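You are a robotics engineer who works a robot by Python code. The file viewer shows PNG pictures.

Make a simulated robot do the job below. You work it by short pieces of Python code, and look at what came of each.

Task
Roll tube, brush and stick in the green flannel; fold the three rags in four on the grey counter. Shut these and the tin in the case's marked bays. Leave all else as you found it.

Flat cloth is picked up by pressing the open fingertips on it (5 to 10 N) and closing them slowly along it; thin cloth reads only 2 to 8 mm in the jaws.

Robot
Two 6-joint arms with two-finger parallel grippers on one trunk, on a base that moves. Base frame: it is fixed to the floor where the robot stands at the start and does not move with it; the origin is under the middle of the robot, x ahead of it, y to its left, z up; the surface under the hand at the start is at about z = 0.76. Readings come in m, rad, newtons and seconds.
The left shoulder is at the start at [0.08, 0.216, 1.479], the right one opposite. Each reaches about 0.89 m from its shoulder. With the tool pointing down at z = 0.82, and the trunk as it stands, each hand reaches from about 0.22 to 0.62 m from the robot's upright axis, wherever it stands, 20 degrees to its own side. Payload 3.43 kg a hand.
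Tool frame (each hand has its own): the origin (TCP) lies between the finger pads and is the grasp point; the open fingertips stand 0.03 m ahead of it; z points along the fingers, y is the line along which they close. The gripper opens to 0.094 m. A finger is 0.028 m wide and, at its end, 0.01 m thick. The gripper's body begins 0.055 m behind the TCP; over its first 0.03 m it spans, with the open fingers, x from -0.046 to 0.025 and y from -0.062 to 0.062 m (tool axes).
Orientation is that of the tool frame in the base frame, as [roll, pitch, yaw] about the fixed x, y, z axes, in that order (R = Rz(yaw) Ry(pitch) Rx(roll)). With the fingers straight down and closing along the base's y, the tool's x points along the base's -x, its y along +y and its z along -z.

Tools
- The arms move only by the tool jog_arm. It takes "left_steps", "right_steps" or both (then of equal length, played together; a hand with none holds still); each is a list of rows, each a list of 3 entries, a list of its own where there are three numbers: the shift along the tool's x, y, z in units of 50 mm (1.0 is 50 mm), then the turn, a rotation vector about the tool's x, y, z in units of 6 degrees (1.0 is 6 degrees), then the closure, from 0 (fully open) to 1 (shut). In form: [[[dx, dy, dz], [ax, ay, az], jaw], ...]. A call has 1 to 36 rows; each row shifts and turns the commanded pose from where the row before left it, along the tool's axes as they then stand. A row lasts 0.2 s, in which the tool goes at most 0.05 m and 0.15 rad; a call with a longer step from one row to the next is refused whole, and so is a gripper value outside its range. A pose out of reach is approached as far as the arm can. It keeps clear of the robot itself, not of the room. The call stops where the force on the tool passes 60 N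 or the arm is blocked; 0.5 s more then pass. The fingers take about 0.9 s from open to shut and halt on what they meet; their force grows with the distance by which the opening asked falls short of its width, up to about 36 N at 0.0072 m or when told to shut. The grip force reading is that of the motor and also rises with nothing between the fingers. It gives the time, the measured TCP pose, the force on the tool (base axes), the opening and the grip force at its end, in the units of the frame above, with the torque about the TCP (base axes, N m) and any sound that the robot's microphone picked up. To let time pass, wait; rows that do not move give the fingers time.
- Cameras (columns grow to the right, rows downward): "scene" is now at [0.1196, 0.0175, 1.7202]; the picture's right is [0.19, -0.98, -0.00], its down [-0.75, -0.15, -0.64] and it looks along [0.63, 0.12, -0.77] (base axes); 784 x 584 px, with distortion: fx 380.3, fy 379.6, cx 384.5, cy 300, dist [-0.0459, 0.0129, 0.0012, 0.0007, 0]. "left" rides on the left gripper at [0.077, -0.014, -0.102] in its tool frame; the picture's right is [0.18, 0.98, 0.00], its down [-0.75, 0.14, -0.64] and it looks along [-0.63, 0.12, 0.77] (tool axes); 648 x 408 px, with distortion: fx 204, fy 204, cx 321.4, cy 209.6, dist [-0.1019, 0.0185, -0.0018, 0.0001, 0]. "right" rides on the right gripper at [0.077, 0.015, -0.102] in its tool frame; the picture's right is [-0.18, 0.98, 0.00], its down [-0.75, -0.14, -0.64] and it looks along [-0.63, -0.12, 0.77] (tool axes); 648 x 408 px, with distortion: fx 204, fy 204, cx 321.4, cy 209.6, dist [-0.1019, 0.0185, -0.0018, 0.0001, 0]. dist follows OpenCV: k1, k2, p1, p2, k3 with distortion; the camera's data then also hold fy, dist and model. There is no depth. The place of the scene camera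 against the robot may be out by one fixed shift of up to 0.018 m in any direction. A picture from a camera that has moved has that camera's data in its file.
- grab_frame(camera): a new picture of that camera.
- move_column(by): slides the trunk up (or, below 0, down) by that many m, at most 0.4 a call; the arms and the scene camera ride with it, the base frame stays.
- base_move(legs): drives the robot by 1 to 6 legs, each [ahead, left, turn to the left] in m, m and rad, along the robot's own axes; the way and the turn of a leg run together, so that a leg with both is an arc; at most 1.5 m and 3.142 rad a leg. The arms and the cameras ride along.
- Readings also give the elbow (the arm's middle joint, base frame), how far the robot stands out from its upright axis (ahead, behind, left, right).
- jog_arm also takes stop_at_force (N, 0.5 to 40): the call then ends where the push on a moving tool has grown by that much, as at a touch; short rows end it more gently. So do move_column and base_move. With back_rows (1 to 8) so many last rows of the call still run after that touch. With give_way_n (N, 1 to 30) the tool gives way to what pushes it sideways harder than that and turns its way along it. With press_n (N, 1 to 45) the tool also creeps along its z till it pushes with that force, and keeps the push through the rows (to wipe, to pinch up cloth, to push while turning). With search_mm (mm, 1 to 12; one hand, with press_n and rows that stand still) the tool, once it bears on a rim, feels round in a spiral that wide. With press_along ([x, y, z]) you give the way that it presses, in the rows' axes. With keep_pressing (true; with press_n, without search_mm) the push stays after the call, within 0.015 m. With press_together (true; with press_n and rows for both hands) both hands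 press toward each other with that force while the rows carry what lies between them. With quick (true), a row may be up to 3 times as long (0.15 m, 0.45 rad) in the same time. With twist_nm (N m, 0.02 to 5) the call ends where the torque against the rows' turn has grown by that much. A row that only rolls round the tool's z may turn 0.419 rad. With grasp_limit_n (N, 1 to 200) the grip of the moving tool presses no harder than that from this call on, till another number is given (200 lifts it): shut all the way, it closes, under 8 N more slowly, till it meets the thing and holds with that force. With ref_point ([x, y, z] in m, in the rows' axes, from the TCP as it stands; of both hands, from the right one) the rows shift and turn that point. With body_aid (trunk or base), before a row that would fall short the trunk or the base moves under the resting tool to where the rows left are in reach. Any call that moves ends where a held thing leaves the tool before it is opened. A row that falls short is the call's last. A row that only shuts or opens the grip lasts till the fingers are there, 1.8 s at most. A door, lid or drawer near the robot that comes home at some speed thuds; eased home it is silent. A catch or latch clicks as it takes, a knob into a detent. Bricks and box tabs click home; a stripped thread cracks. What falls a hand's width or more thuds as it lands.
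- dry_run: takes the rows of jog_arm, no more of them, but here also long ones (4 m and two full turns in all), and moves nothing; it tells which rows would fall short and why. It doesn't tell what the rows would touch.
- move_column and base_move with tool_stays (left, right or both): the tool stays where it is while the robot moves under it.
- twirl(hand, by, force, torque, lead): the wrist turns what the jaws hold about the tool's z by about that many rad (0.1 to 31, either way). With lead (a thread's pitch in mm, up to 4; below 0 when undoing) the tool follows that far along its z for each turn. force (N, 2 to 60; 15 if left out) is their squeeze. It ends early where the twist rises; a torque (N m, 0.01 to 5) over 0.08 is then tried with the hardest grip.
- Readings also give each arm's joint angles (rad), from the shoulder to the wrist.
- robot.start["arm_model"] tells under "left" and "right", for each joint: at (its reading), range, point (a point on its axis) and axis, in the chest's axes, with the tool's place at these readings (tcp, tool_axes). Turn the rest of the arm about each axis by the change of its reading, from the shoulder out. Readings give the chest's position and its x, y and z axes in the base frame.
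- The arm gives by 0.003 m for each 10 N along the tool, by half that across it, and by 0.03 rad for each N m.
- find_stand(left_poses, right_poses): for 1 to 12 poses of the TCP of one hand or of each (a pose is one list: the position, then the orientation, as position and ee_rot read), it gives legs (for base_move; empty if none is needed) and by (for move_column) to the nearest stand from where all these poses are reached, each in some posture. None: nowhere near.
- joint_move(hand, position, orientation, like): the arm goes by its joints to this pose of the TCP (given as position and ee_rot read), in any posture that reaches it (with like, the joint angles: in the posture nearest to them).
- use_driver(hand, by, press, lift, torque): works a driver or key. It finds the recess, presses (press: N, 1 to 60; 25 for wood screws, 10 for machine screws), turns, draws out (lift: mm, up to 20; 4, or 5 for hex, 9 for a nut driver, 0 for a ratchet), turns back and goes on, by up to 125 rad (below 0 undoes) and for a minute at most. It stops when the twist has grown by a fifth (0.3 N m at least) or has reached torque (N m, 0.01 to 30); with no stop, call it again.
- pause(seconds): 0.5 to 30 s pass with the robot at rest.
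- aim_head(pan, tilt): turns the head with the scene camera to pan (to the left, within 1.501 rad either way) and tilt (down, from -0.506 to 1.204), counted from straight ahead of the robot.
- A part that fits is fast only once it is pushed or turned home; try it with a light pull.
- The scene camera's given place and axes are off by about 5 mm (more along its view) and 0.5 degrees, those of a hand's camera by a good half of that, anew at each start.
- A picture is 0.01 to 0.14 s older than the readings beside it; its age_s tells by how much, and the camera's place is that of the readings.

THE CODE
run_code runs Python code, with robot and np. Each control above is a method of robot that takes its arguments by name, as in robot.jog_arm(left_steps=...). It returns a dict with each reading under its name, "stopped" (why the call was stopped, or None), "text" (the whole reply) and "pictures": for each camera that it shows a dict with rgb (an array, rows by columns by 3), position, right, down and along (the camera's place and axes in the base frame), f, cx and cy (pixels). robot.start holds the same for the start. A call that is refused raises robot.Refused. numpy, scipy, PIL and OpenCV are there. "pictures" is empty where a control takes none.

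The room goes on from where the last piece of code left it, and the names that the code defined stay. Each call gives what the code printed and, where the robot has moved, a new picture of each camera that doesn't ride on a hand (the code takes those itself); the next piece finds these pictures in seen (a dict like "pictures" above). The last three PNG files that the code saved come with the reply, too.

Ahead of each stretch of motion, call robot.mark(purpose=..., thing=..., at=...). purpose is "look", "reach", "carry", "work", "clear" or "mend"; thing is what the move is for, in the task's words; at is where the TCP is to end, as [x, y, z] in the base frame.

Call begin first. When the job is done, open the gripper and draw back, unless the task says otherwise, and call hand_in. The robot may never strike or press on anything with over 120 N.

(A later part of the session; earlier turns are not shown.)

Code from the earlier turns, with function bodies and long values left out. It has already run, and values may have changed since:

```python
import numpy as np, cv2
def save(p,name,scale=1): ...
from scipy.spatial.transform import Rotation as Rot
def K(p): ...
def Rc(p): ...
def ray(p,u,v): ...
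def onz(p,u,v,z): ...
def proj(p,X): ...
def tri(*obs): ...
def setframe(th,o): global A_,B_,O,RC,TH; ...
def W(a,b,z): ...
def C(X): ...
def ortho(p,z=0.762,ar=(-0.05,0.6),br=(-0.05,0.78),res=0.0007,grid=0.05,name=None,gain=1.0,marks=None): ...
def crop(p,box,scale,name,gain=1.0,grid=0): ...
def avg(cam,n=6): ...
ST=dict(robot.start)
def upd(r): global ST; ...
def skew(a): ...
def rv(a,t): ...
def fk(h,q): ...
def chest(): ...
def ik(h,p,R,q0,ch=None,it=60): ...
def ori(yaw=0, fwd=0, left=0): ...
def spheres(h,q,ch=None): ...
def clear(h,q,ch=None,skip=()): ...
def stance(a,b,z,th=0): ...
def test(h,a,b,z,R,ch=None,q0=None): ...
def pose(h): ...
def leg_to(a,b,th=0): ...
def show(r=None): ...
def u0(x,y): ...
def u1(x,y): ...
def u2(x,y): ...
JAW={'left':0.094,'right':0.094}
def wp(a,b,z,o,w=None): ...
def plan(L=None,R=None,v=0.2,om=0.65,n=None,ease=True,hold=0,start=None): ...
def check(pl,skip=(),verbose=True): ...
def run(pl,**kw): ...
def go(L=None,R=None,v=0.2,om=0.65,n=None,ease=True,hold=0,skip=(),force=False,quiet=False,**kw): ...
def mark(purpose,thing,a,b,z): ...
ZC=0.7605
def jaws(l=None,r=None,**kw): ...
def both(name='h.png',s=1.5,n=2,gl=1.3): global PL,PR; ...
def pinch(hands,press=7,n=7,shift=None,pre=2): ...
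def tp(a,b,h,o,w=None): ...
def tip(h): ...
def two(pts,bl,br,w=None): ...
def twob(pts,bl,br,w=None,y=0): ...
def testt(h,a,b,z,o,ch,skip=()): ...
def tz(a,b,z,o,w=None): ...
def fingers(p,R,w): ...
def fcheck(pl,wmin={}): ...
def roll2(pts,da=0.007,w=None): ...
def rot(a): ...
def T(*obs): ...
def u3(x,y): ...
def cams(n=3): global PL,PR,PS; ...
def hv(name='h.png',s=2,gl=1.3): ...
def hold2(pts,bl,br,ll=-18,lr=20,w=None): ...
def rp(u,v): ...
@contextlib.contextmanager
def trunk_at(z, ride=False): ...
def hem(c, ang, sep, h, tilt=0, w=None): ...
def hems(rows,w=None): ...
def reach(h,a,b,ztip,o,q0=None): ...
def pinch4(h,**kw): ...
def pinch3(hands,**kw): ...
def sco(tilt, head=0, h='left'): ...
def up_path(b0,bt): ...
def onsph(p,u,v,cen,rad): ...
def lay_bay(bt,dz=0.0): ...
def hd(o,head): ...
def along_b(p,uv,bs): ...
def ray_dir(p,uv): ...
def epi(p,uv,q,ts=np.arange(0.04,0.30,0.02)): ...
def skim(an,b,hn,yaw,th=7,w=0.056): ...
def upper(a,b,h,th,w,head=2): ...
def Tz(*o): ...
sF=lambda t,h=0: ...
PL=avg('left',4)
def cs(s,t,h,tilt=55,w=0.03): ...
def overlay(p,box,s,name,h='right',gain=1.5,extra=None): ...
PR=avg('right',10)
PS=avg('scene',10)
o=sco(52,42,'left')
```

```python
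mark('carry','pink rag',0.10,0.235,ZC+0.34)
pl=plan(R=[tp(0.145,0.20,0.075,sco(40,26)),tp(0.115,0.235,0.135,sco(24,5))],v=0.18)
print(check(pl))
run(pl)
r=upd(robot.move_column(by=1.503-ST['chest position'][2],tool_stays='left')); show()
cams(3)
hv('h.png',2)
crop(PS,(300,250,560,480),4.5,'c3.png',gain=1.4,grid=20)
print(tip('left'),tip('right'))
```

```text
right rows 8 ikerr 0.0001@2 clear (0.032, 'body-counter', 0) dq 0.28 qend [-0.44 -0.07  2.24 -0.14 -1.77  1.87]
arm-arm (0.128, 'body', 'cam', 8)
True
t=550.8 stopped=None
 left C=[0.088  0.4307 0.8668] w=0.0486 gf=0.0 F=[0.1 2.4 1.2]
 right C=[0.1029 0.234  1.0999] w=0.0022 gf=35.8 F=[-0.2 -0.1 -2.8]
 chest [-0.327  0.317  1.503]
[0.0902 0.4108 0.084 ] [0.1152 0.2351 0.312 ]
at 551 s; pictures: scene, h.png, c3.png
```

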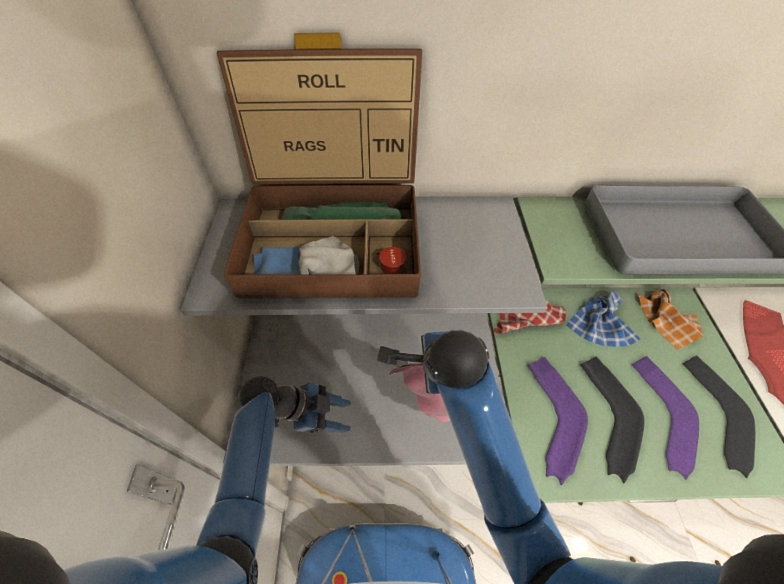

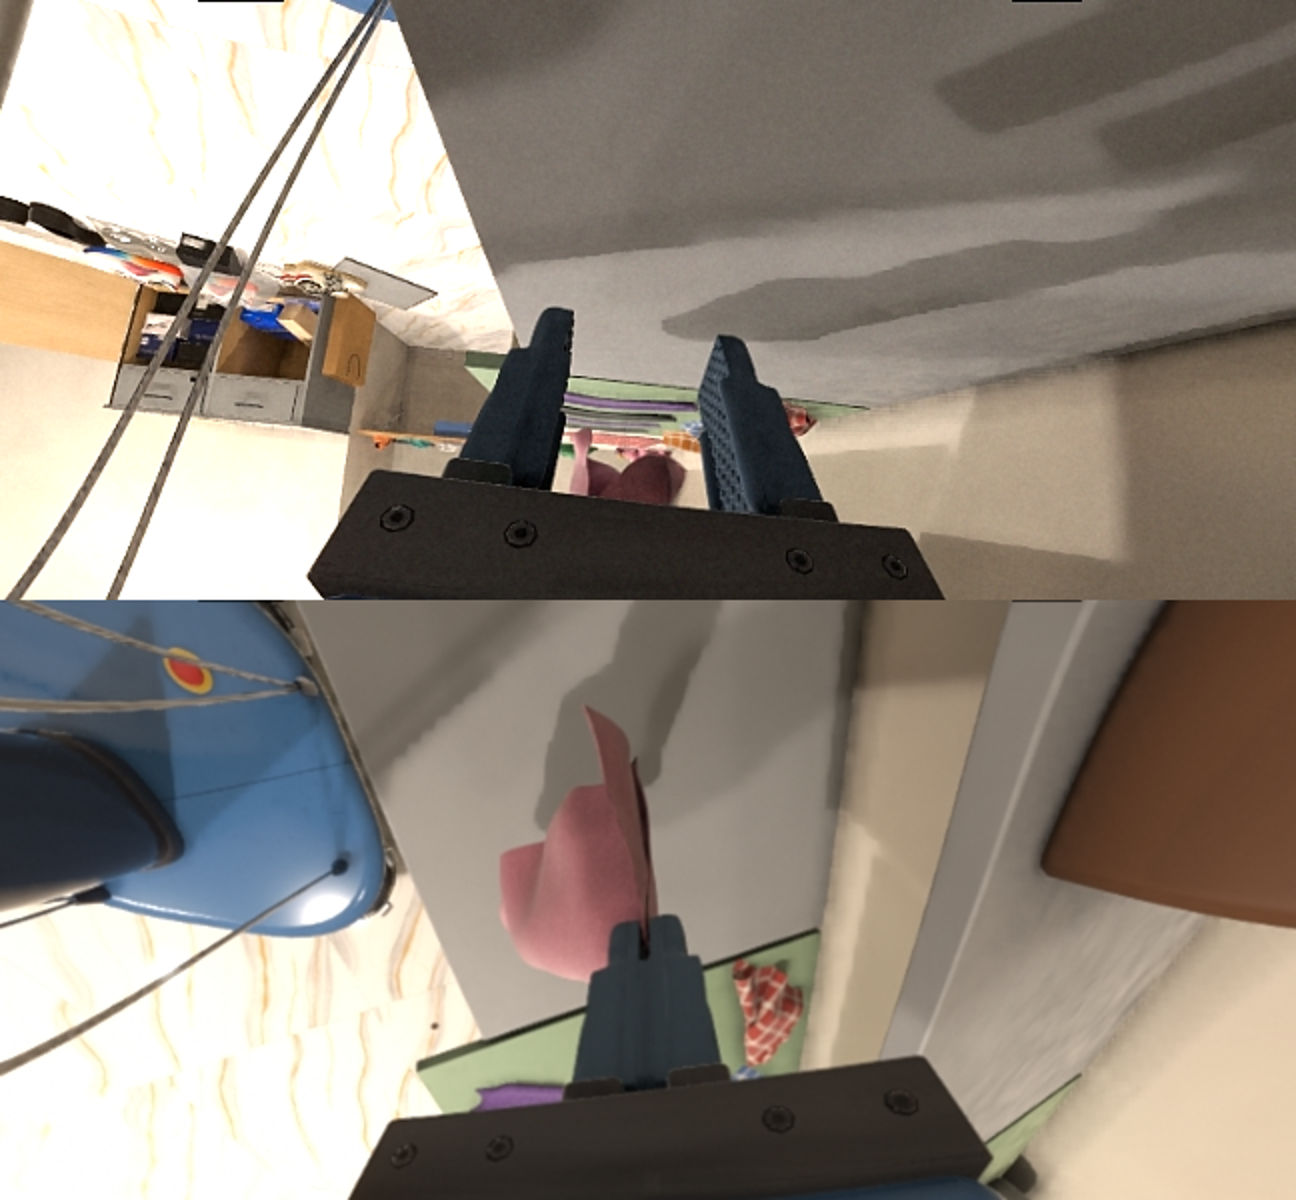

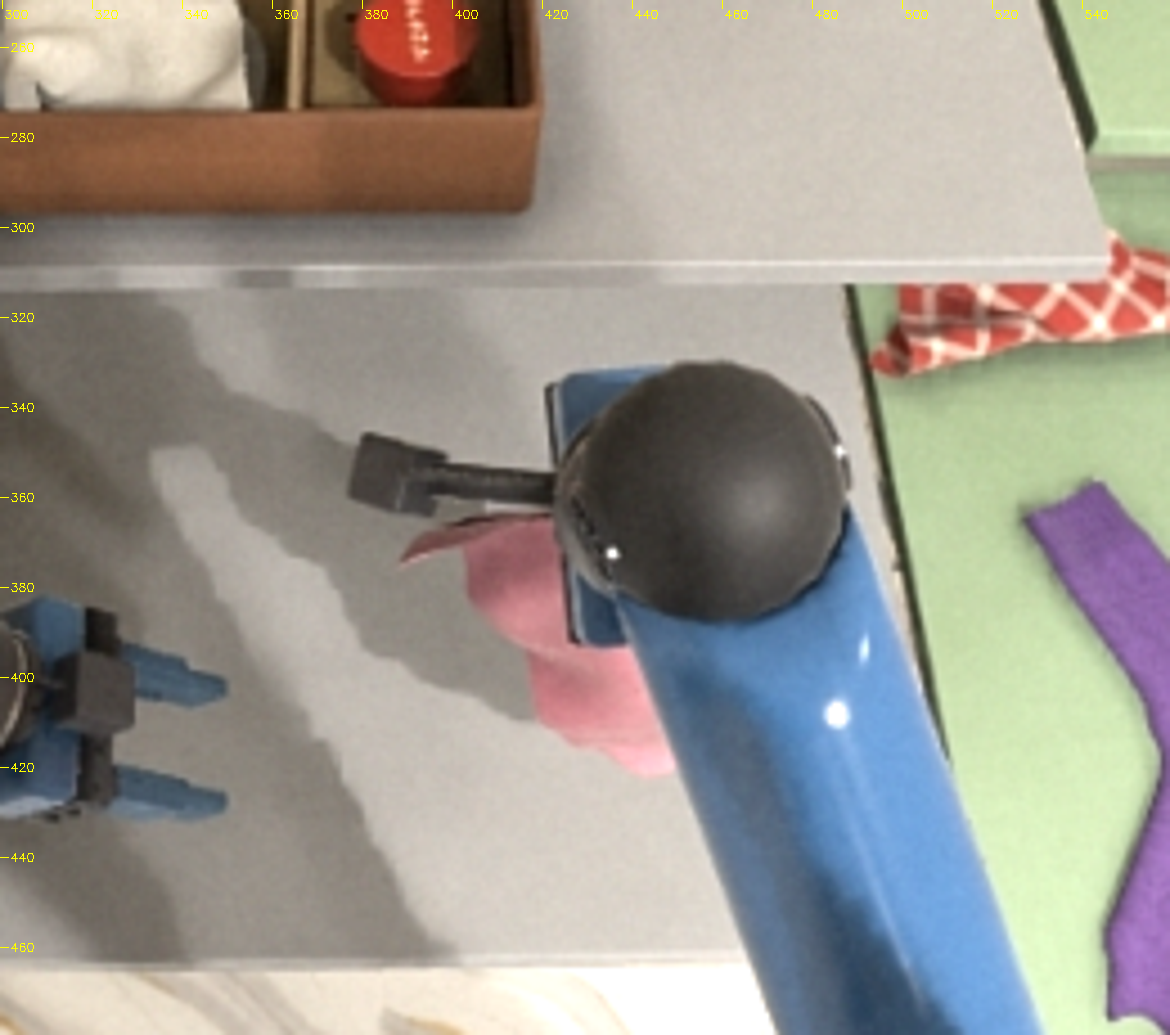

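```python
PR=avg('right',6);PS=avg('scene',6)
crop(PR,(230,30,370,210),6,'c.png',gain=1.4,grid=10)
crop(PS,(375,345,465,435),11,'c3.png',gain=1.4,grid=10)
crop(PL,(260,190,370,260),9,'c2.png',gain=1.6,grid=10)
print(T((PR,293,53),(PS,388.5,374.5)))
epi(PR,(318,78),[PS,PL],np.arange(0.1,0.30,0.02))
epi(PR,(251,127),[PS,PL],np.arange(0.04,0.30,0.02))
```

```text
(array([0.142, 0.312, 0.201]), [0.0043, 0.0043])
0.1 [0.209 0.283 0.1  ] [array([398., 366.]), array([385., 222.])]
0.12 [0.201 0.284 0.12 ] [array([398., 365.]), array([379., 236.])]
0.14 [0.193 0.286 0.14 ] [array([397., 365.]), array([374., 250.])]
0.16 [0.184 0.287 0.16 ] [array([397., 364.]), array([368., 264.])]
0.18 [0.176 0.289 0.18 ] [array([397., 364.]), array([362., 279.])]
0.2 [0.168 0.29  0.2  ] [array([396., 363.]), array([356., 294.])]
0.22 [0.159 0.292 0.22 ] [array([396., 363.]), array([349., 310.])]
0.24 [0.151 0.293 0.24 ] [array([396., 362.]), array([342., 326.])]
0.26 [0.143 0.295 0.26 ] [array([395., 361.]), array([335., 342.])]
0.28 [0.134 0.296 0.28 ] [array([395., 361.]), array([328., 358.])]
0.04 [0.094 0.219 0.04 ] [array([424., 419.]), array([305., 184.])]
0.06 [0.093 0.223 0.06 ] [array([423., 416.]), array([303., 195.])]
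0.08 [0.092 0.228 0.08 ] [array([422., 414.]), array([302., 206.])]
0.1 [0.091 0.232 0.1  ] [array([421., 412.]), array([300., 218.])]
0.12 [0.089 0.237 0.12 ] [array([419., 410.]), array([298., 231.])]
0.14 [0.088 0.241 0.14 ] [array([418., 407.]), array([297., 244.])]
0.16 [0.087 0.246 0.16 ] [array([417., 405.]), array([295., 257.])]
0.18 [0.085 0.25  0.18 ] [array([415., 402.]), array([293., 271.])]
0.2 [0.084 0.255 0.2  ] [array([414., 399.]), array([291., 286.])]
0.22 [0.083 0.259 0.22 ] [array([412., 396.]), array([289., 301.])]
0.24 [0.081 0.264 0.24 ] [array([411., 393.]), array([287., 317.])]
0.26 [0.08  0.268 0.26 ] [array([409., 390.]), array([285., 333.])]
0.28 [0.079 0.273 0.28 ] [array([407., 387.]), array([283., 349.])]
at 554 s; pictures: c.png, c3.png, c2.png
```

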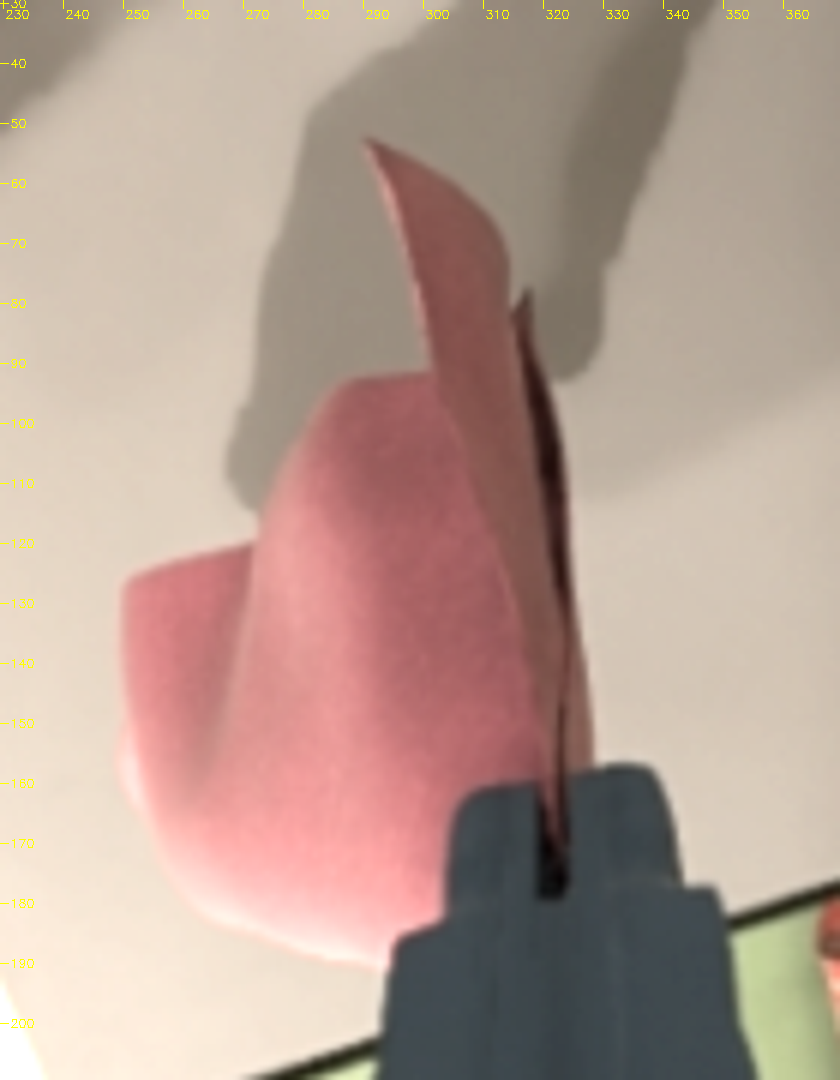

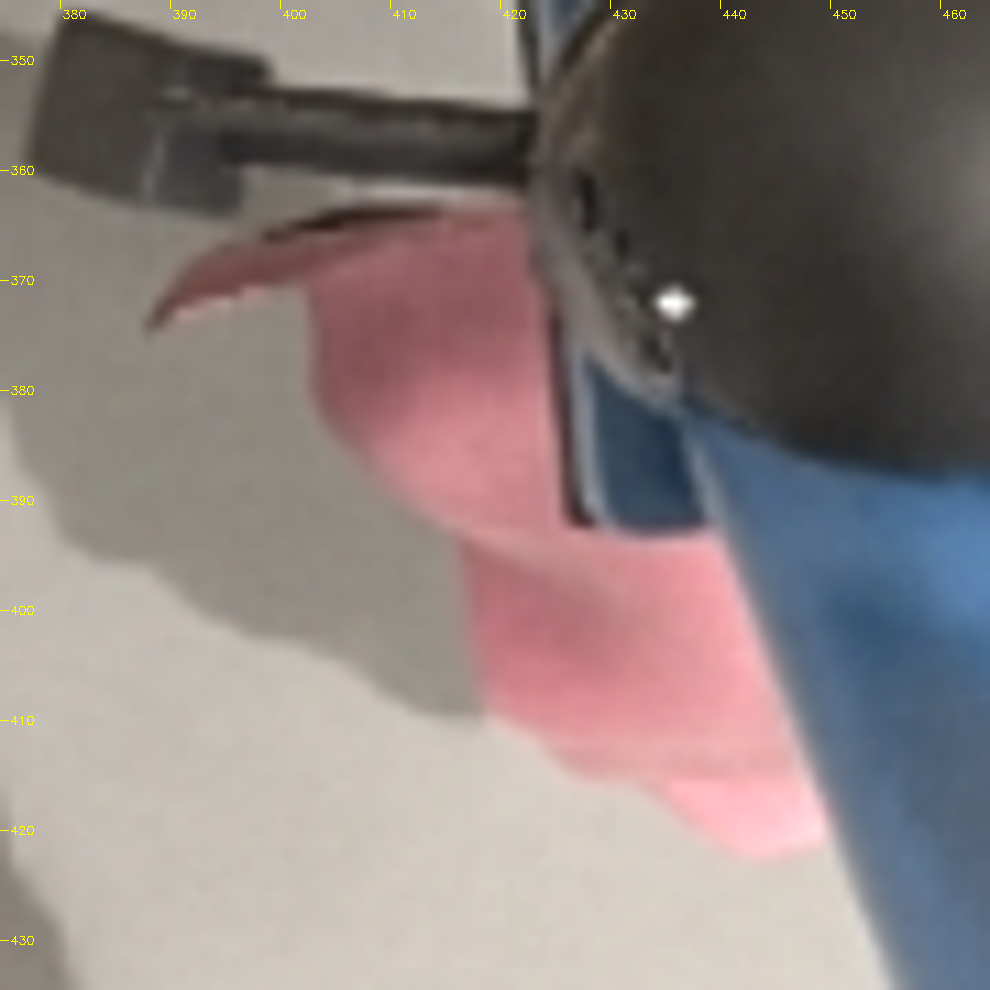

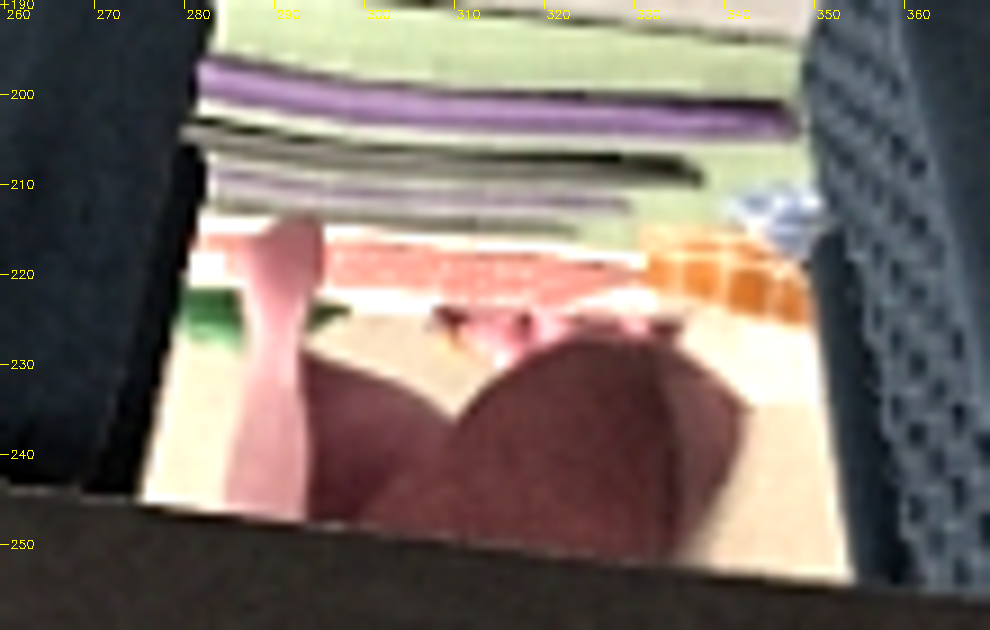

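```python
mark('reach','pink rag',0.125,0.42,ZC+0.21)
go(L=[tp(0.125,0.395,0.195,(-90,0,-72),0.04)],v=0.18)
cams(4)
crop(PL,(220,60,420,260),5,'c2.png',gain=1.5,grid=10)
crop(PR,(230,0,370,180),6,'c.png',gain=1.4,grid=10)
```

```text
left rows 6 ikerr 0.0000@2 clear (0.051, 'fore-handle', 4) dq 0.10 qend [ 0.22  0.14  1.16  1.2  -1.69 -1.9 ]
arm-arm (0.213, 'body', 'cam', 6)
t=555.3 stopped=None
 left C=[0.1244 0.4232 0.9664] w=0.0396 gf=0.2 F=[-0.7 -0.1 -0.3]
 right C=[0.1028 0.2339 1.1005] w=0.0022 gf=35.3 F=[-0.3 -0.5 -2.3]
 chest [-0.328  0.316  1.503]
 left joints allow a turn about the tool's z of: [1.047, -4.887]
at 556 s; pictures: scene, c2.png, c.png
```

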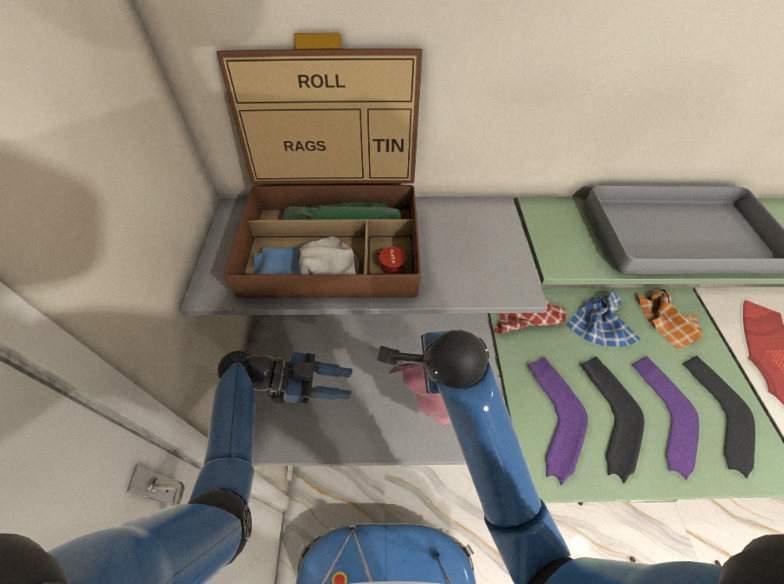

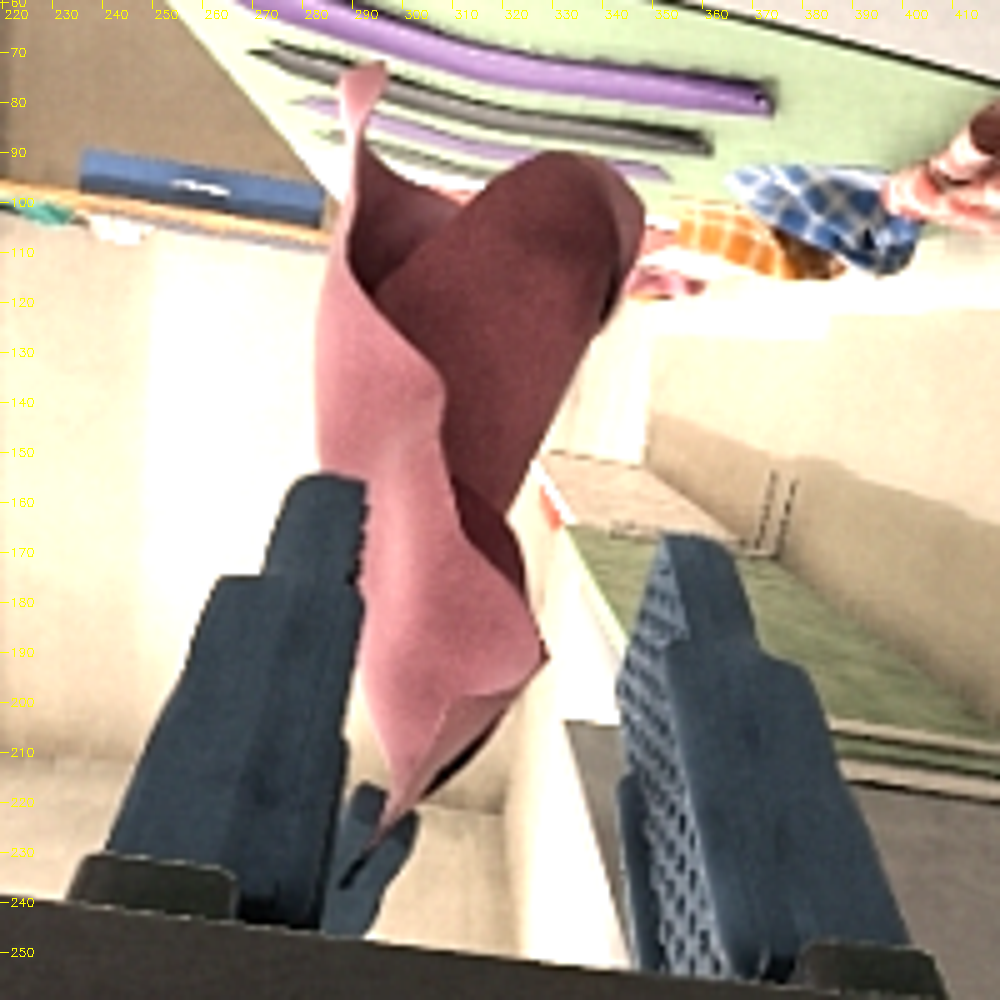

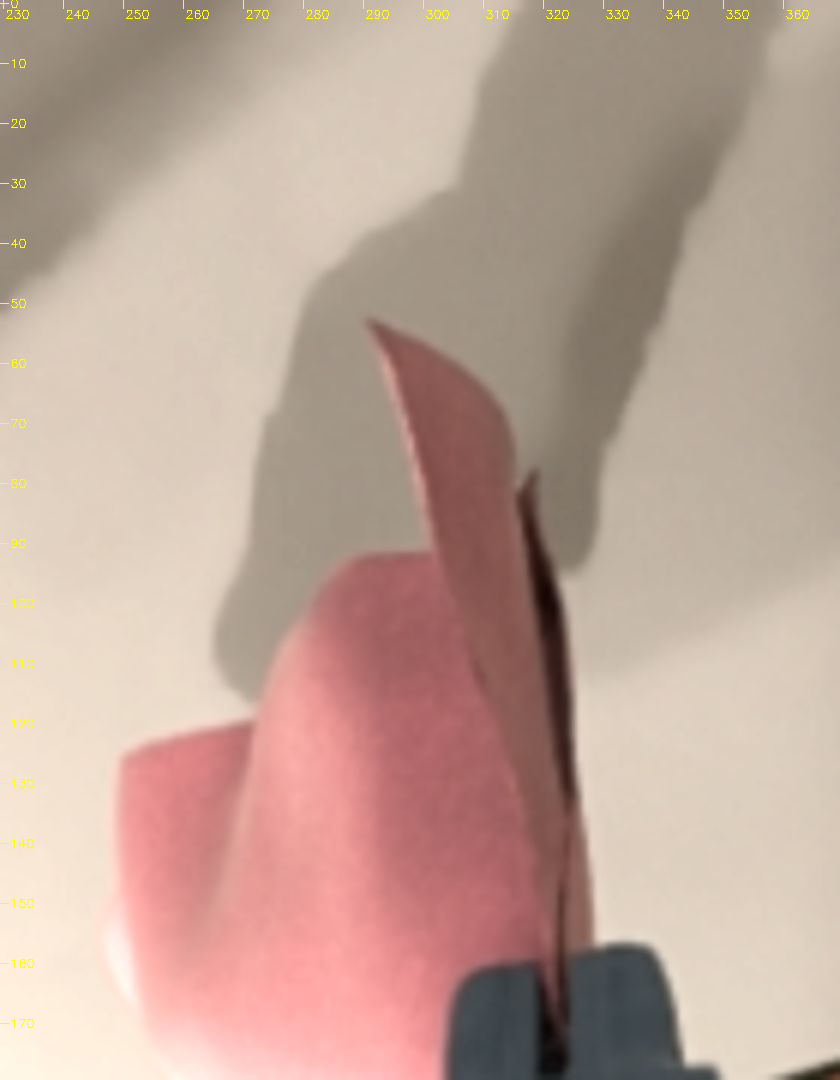

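```python
crop(PL,(280,140,345,240),10,'c2.png',gain=1.8,grid=10)
print(T((PR,291,52.5),(PL,309.5,198.5)),T((PR,291,52.5),(PL,309.5,198.5),(PS,388.5,374.5)))
print(T((PR,318.5,78),(PL,329,191)))
epi(PR,(291,52.5),[PL],np.arange(0.18,0.30,0.01))
epi(PR,(318.5,78),[PL],np.arange(0.18,0.30,0.01))
epi(PR,(314,70),[PL],np.arange(0.18,0.30,0.01))
```

```text
(array([0.126, 0.315, 0.243]), [0.0025, 0.0025]) (array([0.124, 0.312, 0.243]), [0.0051, 0.0008, 0.0045])
(array([0.15 , 0.292, 0.237]), [0.0025, 0.0025])
0.18 [0.148 0.318 0.18 ] [array([340., 149.])]
0.19 [0.145 0.317 0.19 ] [array([336., 158.])]
0.2 [0.141 0.317 0.2  ] [array([331., 166.])]
0.21 [0.138 0.317 0.21 ] [array([327., 174.])]
0.22 [0.135 0.316 0.22 ] [array([323., 182.])]
0.23 [0.132 0.316 0.23 ] [array([319., 190.])]
0.24 [0.129 0.316 0.24 ] [array([315., 198.])]
0.25 [0.126 0.315 0.25 ] [array([311., 205.])]
0.26 [0.123 0.315 0.26 ] [array([307., 212.])]
0.27 [0.12  0.314 0.27 ] [array([303., 219.])]
0.28 [0.117 0.314 0.28 ] [array([300., 226.])]
0.29 [0.114 0.314 0.29 ] [array([297., 232.])]
0.18 [0.177 0.289 0.18 ] [array([360., 151.])]
0.19 [0.173 0.289 0.19 ] [array([355., 158.])]
0.2 [0.168 0.29  0.2  ] [array([350., 166.])]
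0.21 [0.164 0.291 0.21 ] [array([345., 173.])]
0.22 [0.16  0.292 0.22 ] [array([341., 180.])]
0.23 [0.156 0.292 0.23 ] [array([336., 188.])]
0.24 [0.152 0.293 0.24 ] [array([331., 195.])]
0.25 [0.147 0.294 0.25 ] [array([327., 202.])]
0.26 [0.143 0.295 0.26 ] [array([322., 208.])]
0.27 [0.139 0.296 0.27 ] [array([318., 215.])]
0.28 [0.135 0.296 0.28 ] [array([314., 222.])]
0.29 [0.131 0.297 0.29 ] [array([309., 228.])]
0.18 [0.172 0.298 0.18 ] [array([358., 151.])]
0.19 [0.168 0.298 0.19 ] [array([353., 159.])]
0.2 [0.164 0.299 0.2  ] [array([348., 166.])]
0.21 [0.16  0.299 0.21 ] [array([343., 174.])]
0.22 [0.156 0.299 0.22 ] [array([338., 182.])]
0.23 [0.152 0.3   0.23 ] [array([334., 189.])]
0.24 [0.148 0.3   0.24 ] [array([329., 196.])]
0.25 [0.144 0.301 0.25 ] [array([325., 203.])]
0.26 [0.14  0.301 0.26 ] [array([320., 210.])]
0.27 [0.136 0.301 0.27 ] [array([316., 217.])]
0.28 [0.132 0.302 0.28 ] [array([312., 223.])]
0.29 [0.128 0.302 0.29 ] [array([307., 230.])]
at 556 s; pictures: c2.png
```

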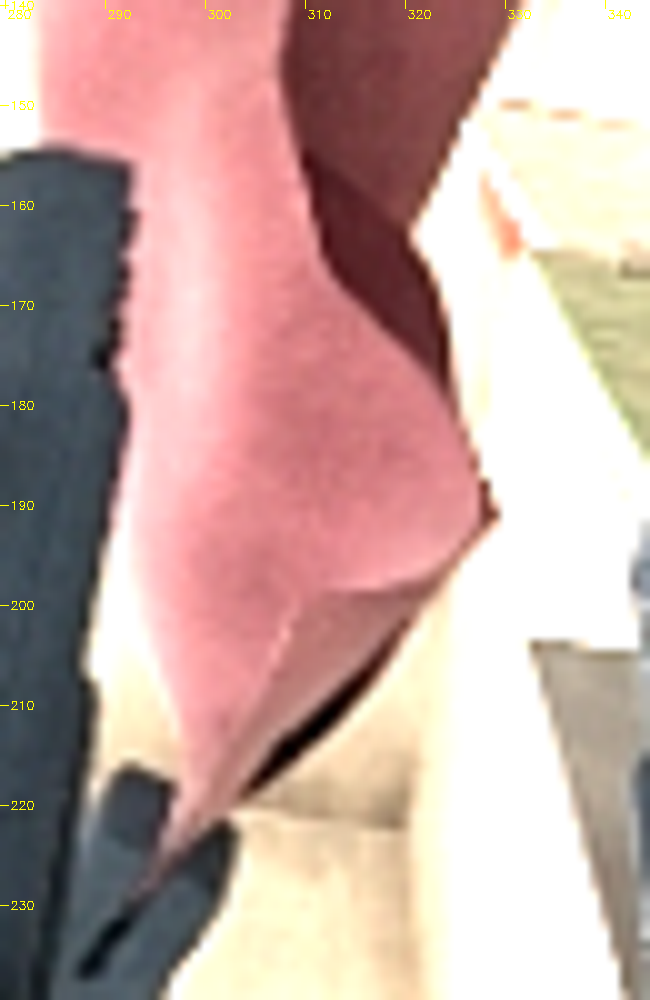

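```python
Rz=lambda d: Rot.from_euler('z',d,degrees=True).as_matrix()
oL=Rz(20)@ori(-90,0,-81)
zc=RC.T@oL[:,2]; print(zc)
g=np.array([0.135,0.301,0.243])
mark('reach','pink rag',*(g-0.03*zc+[0,0,ZC]))
go(L=[tp(*(g-0.05*zc),oL,0.04),tp(*(g-0.012*zc),oL,0.04)],v=0.14)
cams(4)
overlay(PL,(250,110,390,260),7,'c2.png',h='left',gain=1.6)
crop(PR,(230,0,370,180),6,'c.png',gain=1.4,grid=10)
```

```text
[ 0.33780931 -0.92812345 -0.15643447]
left rows 6 ikerr 0.0000@2 clear (0.049, 'fore-handle', 1) dq 0.15 qend [-0.01 -0.11  1.49  1.48 -1.19 -1.71]
arm-arm (0.13, 'body', 'cam', 6)
t=557.3 stopped=None
 left C=[0.121  0.3394 1.0091] w=0.0396 gf=0.0 F=[ 0.1 -0.7  0.9]
 right C=[0.1029 0.234  1.1005] w=0.0022 gf=36.1 F=[-0.2 -0.  -1.9]
 chest [-0.328  0.316  1.503]
 left joints allow a turn about the tool's z of: [1.222, -4.712]
at 558 s; pictures: scene, c2.png, c.png
```

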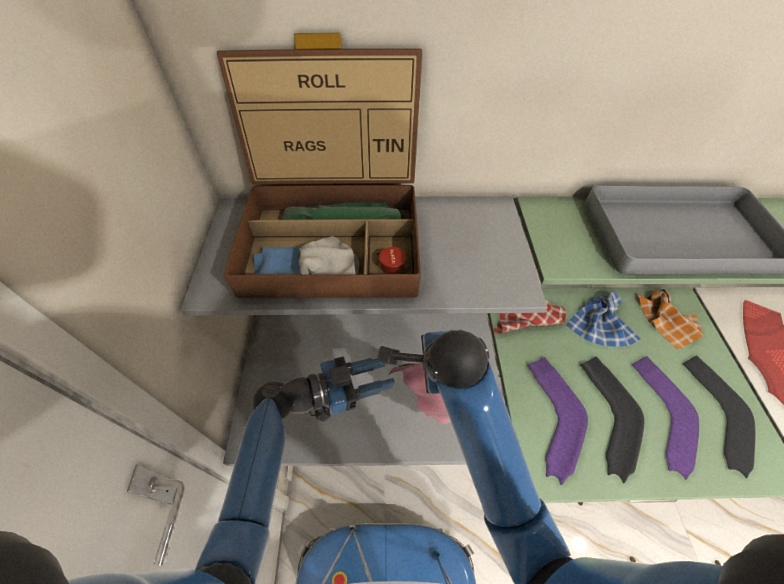

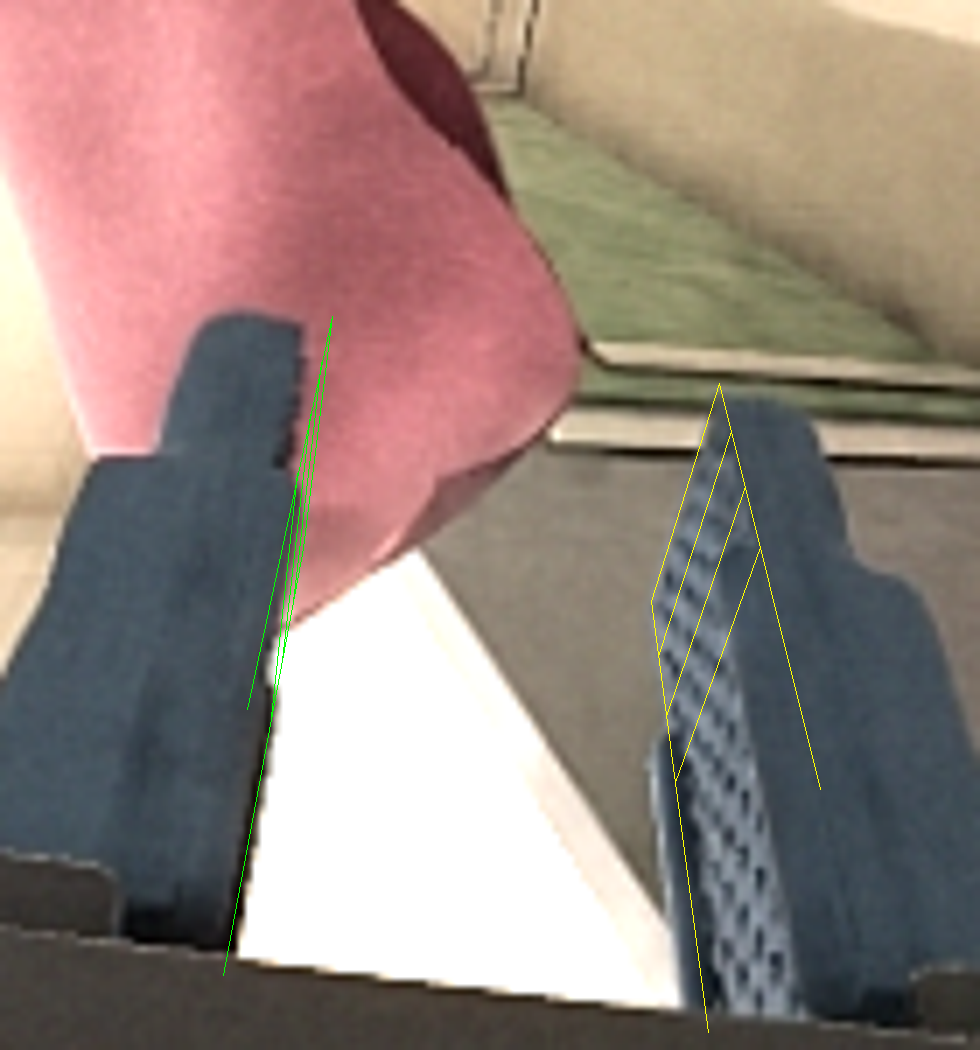

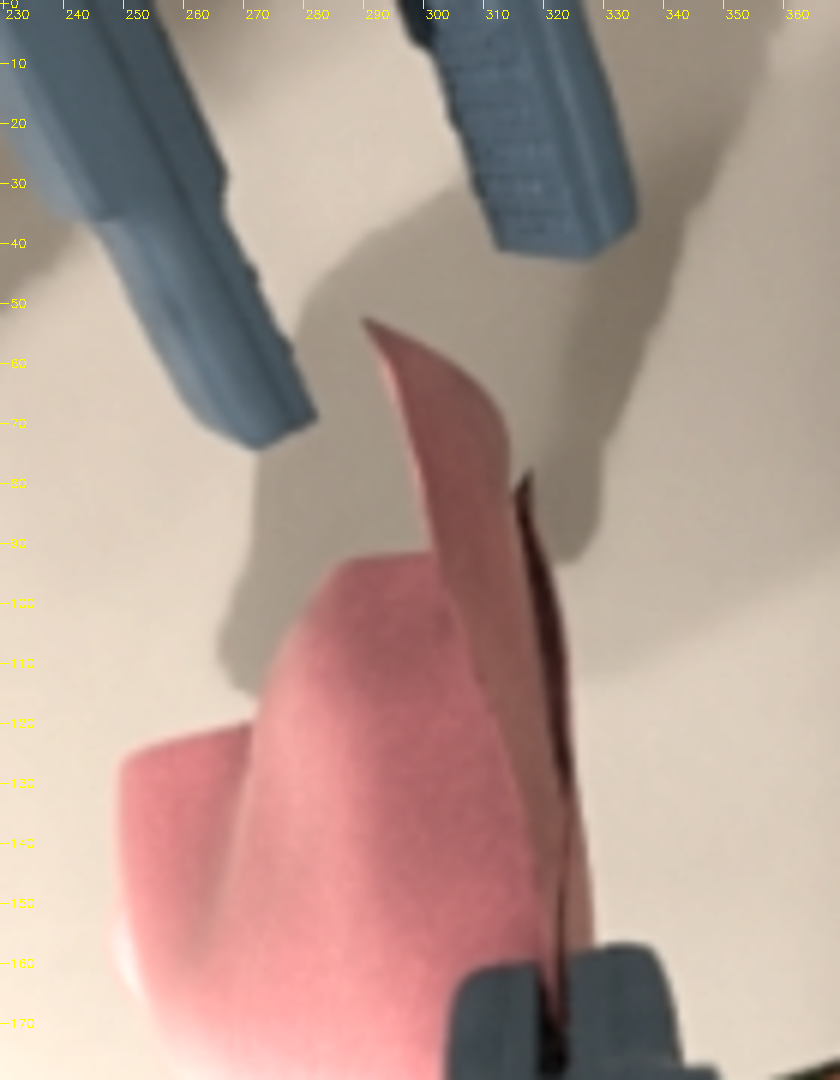

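```python
def intool(h,*obs):
    X,e=tri(*obs); P,R=pose(h); return (R.T@(X-P)).round(4),(C(X)-[0,0,ZC]).round(3),e
print(intool('left',(PR,290,52.5),(PL,312,178)))
print(intool('left',(PR,314,70),(PL,333,162)))
print(intool('left',(PR,298,75),(PL,302,191)))
print(intool('left',(PR,318,78),(PL,334,160)))
P,R=pose('left')
for X in [(-.014,-.02,.03),(.014,-.02,.03),(-.014,.02,.03),(.014,.02,.03)]: print(proj(PR,P+R@np.array(X)).round(0))
```

```text
(array([-0.0004, -0.0049,  0.025 ]), array([0.125, 0.314, 0.245]), [0.0021, 0.0021])
(array([0.0036, 0.0108, 0.0479]), array([0.147, 0.299, 0.238]), [0.0021, 0.0021])
(array([-0.0207, -0.0112,  0.0364]), array([0.124, 0.299, 0.263]), [0.0012, 0.0012])
(array([0.0022, 0.0119, 0.0551]), array([0.15 , 0.292, 0.238]), [0.0016, 0.0016])
[[281.  72.]]
[[270.  68.]]
[[323.  47.]]
[[308.  45.]]
at 558 s; pictures: none, as the robot has not moved
```

```python
z0=[0,0,0]
rows=[[[0,-0.001/0.05,0.007/0.05],z0,1-0.04/0.094],[[0,-0.001/0.05,0.005/0.05],z0,1-0.036/0.094],[z0,z0,1-0.022/0.094],[z0,z0,1-0.012/0.094],[z0,z0,1.0]]
upd(robot.jog_arm(left_steps=rows)); JAW['left']=0.0; show()
cams(4)
overlay(PL,(250,110,390,260),7,'c2.png',h='left',gain=1.6)
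crop(PR,(230,0,370,180),6,'c.png',gain=1.4,grid=10)
```

```text
t=564.1 stopped=None
 left C=[0.1227 0.3282 1.0072] w=0.0019 gf=2.3 F=[1.6 0.1 1. ]
 right C=[0.103  0.2339 1.1004] w=0.0022 gf=35.4 F=[-0.2  0.1 -2. ]
 chest [-0.327  0.316  1.503]
 left joints allow a turn about the tool's z of: [1.222, -4.712]
at 564 s; pictures: scene, c2.png, c.png
```

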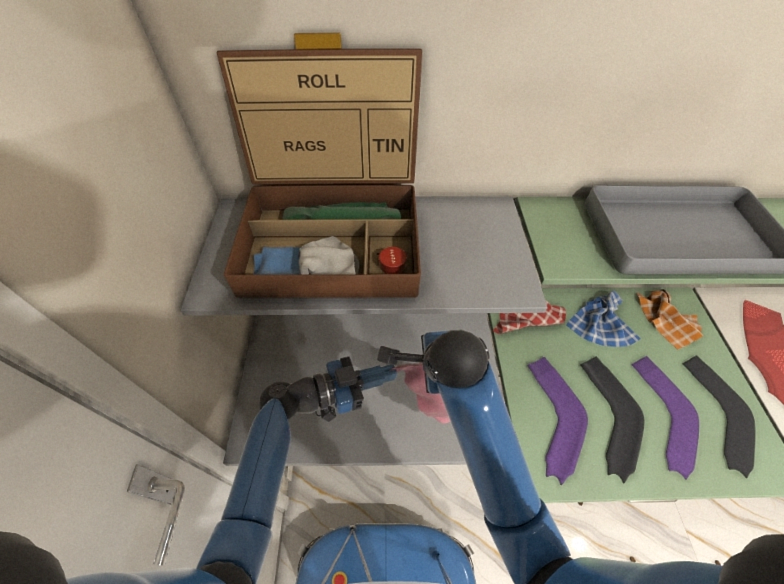

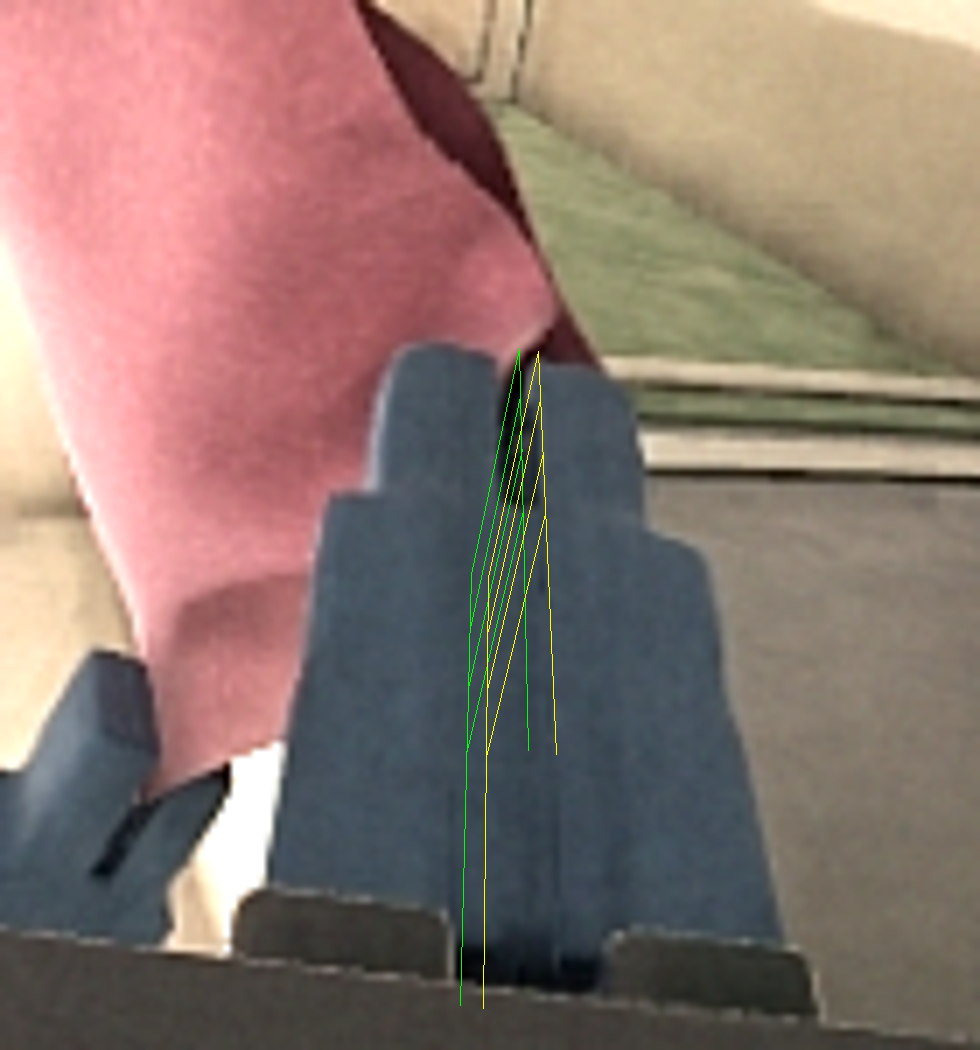

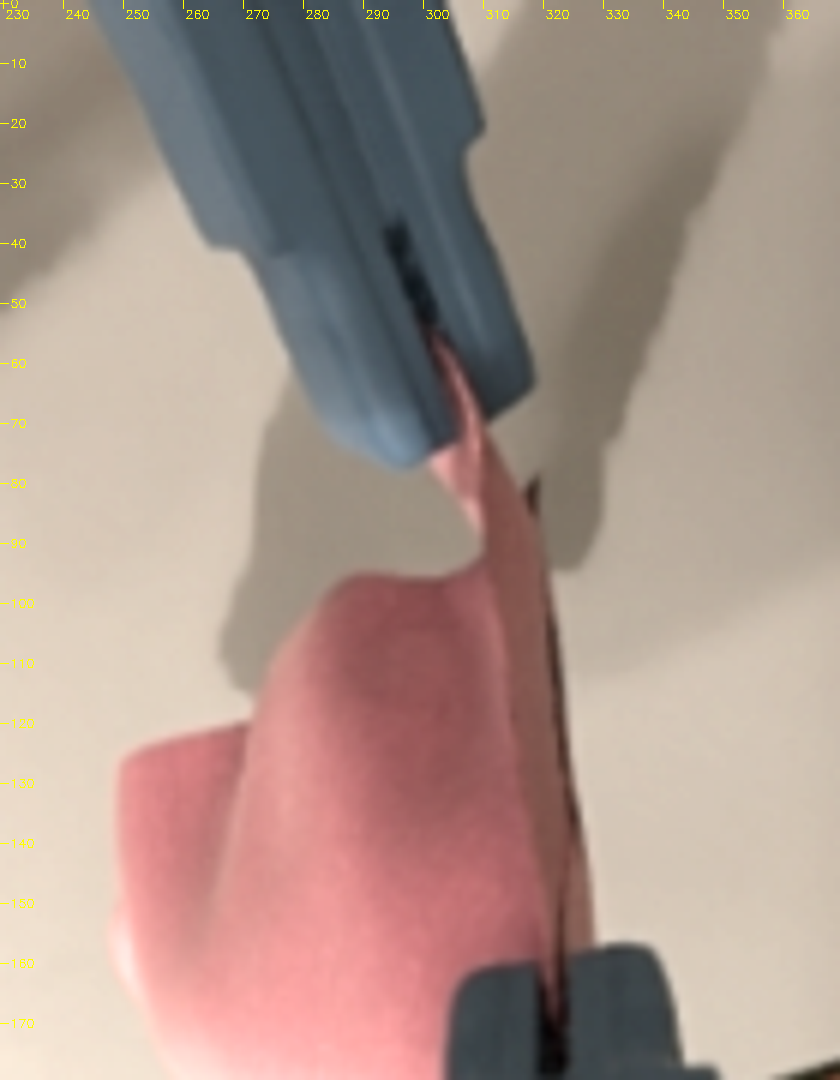

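```python
Lw=[tp(0.130,0.305,0.243,oL),tp(0.118,0.345,0.275,Rz(10)@ori(-90,4,-66)),tp(0.105,0.375,0.32,ori(-90,8,-50)),tp(0.10,0.385,0.34,ori(-90,10,-42))]
Rw=[tp(0.112,0.232,0.325,sco(24,5),0.04),tp(0.10,0.195,0.32,ori(-90,18,18),0.04),tp(0.10,0.17,0.245,ori(-90,8,48),0.04),tp(0.10,0.20,0.165,ori(-90,0,70),0.04)]
pl=plan(L=Lw,R=Rw,v=0.18,om=0.6)
print(check(pl)); print(ST['left_grip_force'])
for h in pl: print(h,[round(1-r[2],2) for r in pl[h]['rows']])
```

```text
left rows 13 ikerr 0.0000@13 clear (0.037, 'body-shelf', 4) dq 0.13 qend [ 0.02 -0.06  2.17  0.75 -1.82 -1.22]
right rows 13 ikerr 0.0000@11 clear (0.05, 'body-shelf', 8) dq 0.20 qend [ 0.34  0.12  1.1   1.12 -1.75  1.13]
arm-arm (0.127, 'body', 'cam', 0)
True
2.3
left [0.0, 0.0, 0.0, 0.0, 0.0, 0.0, 0.0, 0.0, 0.0, 0.0, 0.0, 0.0, 0.0]
right [0.43, 0.43, 0.43, 0.43, 0.43, 0.43, 0.43, 0.43, 0.43, 0.43, 0.43, 0.43, 0.43]
at 564 s; pictures: none, as the robot has not moved
```

```python
mark('work','pink rag',0.095,0.405,ZC+0.36)
jaws(l=0.0,r=0.03); print(ST['left_gripper_width'],ST['left_grip_force'],ST['right_gripper_width'])
go(L=Lw,R=Rw,v=0.18,om=0.6)
cams(4)
hv('h.png',2)
crop(PS,(280,300,520,480),5,'c3.png',gain=1.4,grid=20)
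```

```text
0.0019 3.0 0.0302
left rows 13 ikerr 0.0001@13 clear (0.037, 'body-shelf', 4) dq 0.13 qend [ 0.02 -0.06  2.17  0.75 -1.82 -1.22]
right rows 13 ikerr 0.0000@11 clear (0.05, 'body-shelf', 8) dq 0.20 qend [ 0.34  0.12  1.1   1.12 -1.75  1.13]
arm-arm (0.127, 'body', 'cam', 0)
t=568.2 stopped=None
 left C=[0.0957 0.4046 1.1231] w=0.0019 gf=2.9 F=[ 2.3  0.3 -1.2]
 right C=[0.0998 0.1719 0.9367] w=0.0402 gf=0.0 F=[-4.5 -0.8 -2.2]
 chest [-0.327  0.316  1.503]
 left joints allow a turn about the tool's z of: [1.745, -4.189]
 right joints allow a turn about the tool's z of: [1.745, -4.014]
at 569 s; pictures: scene, h.png, c3.png
```

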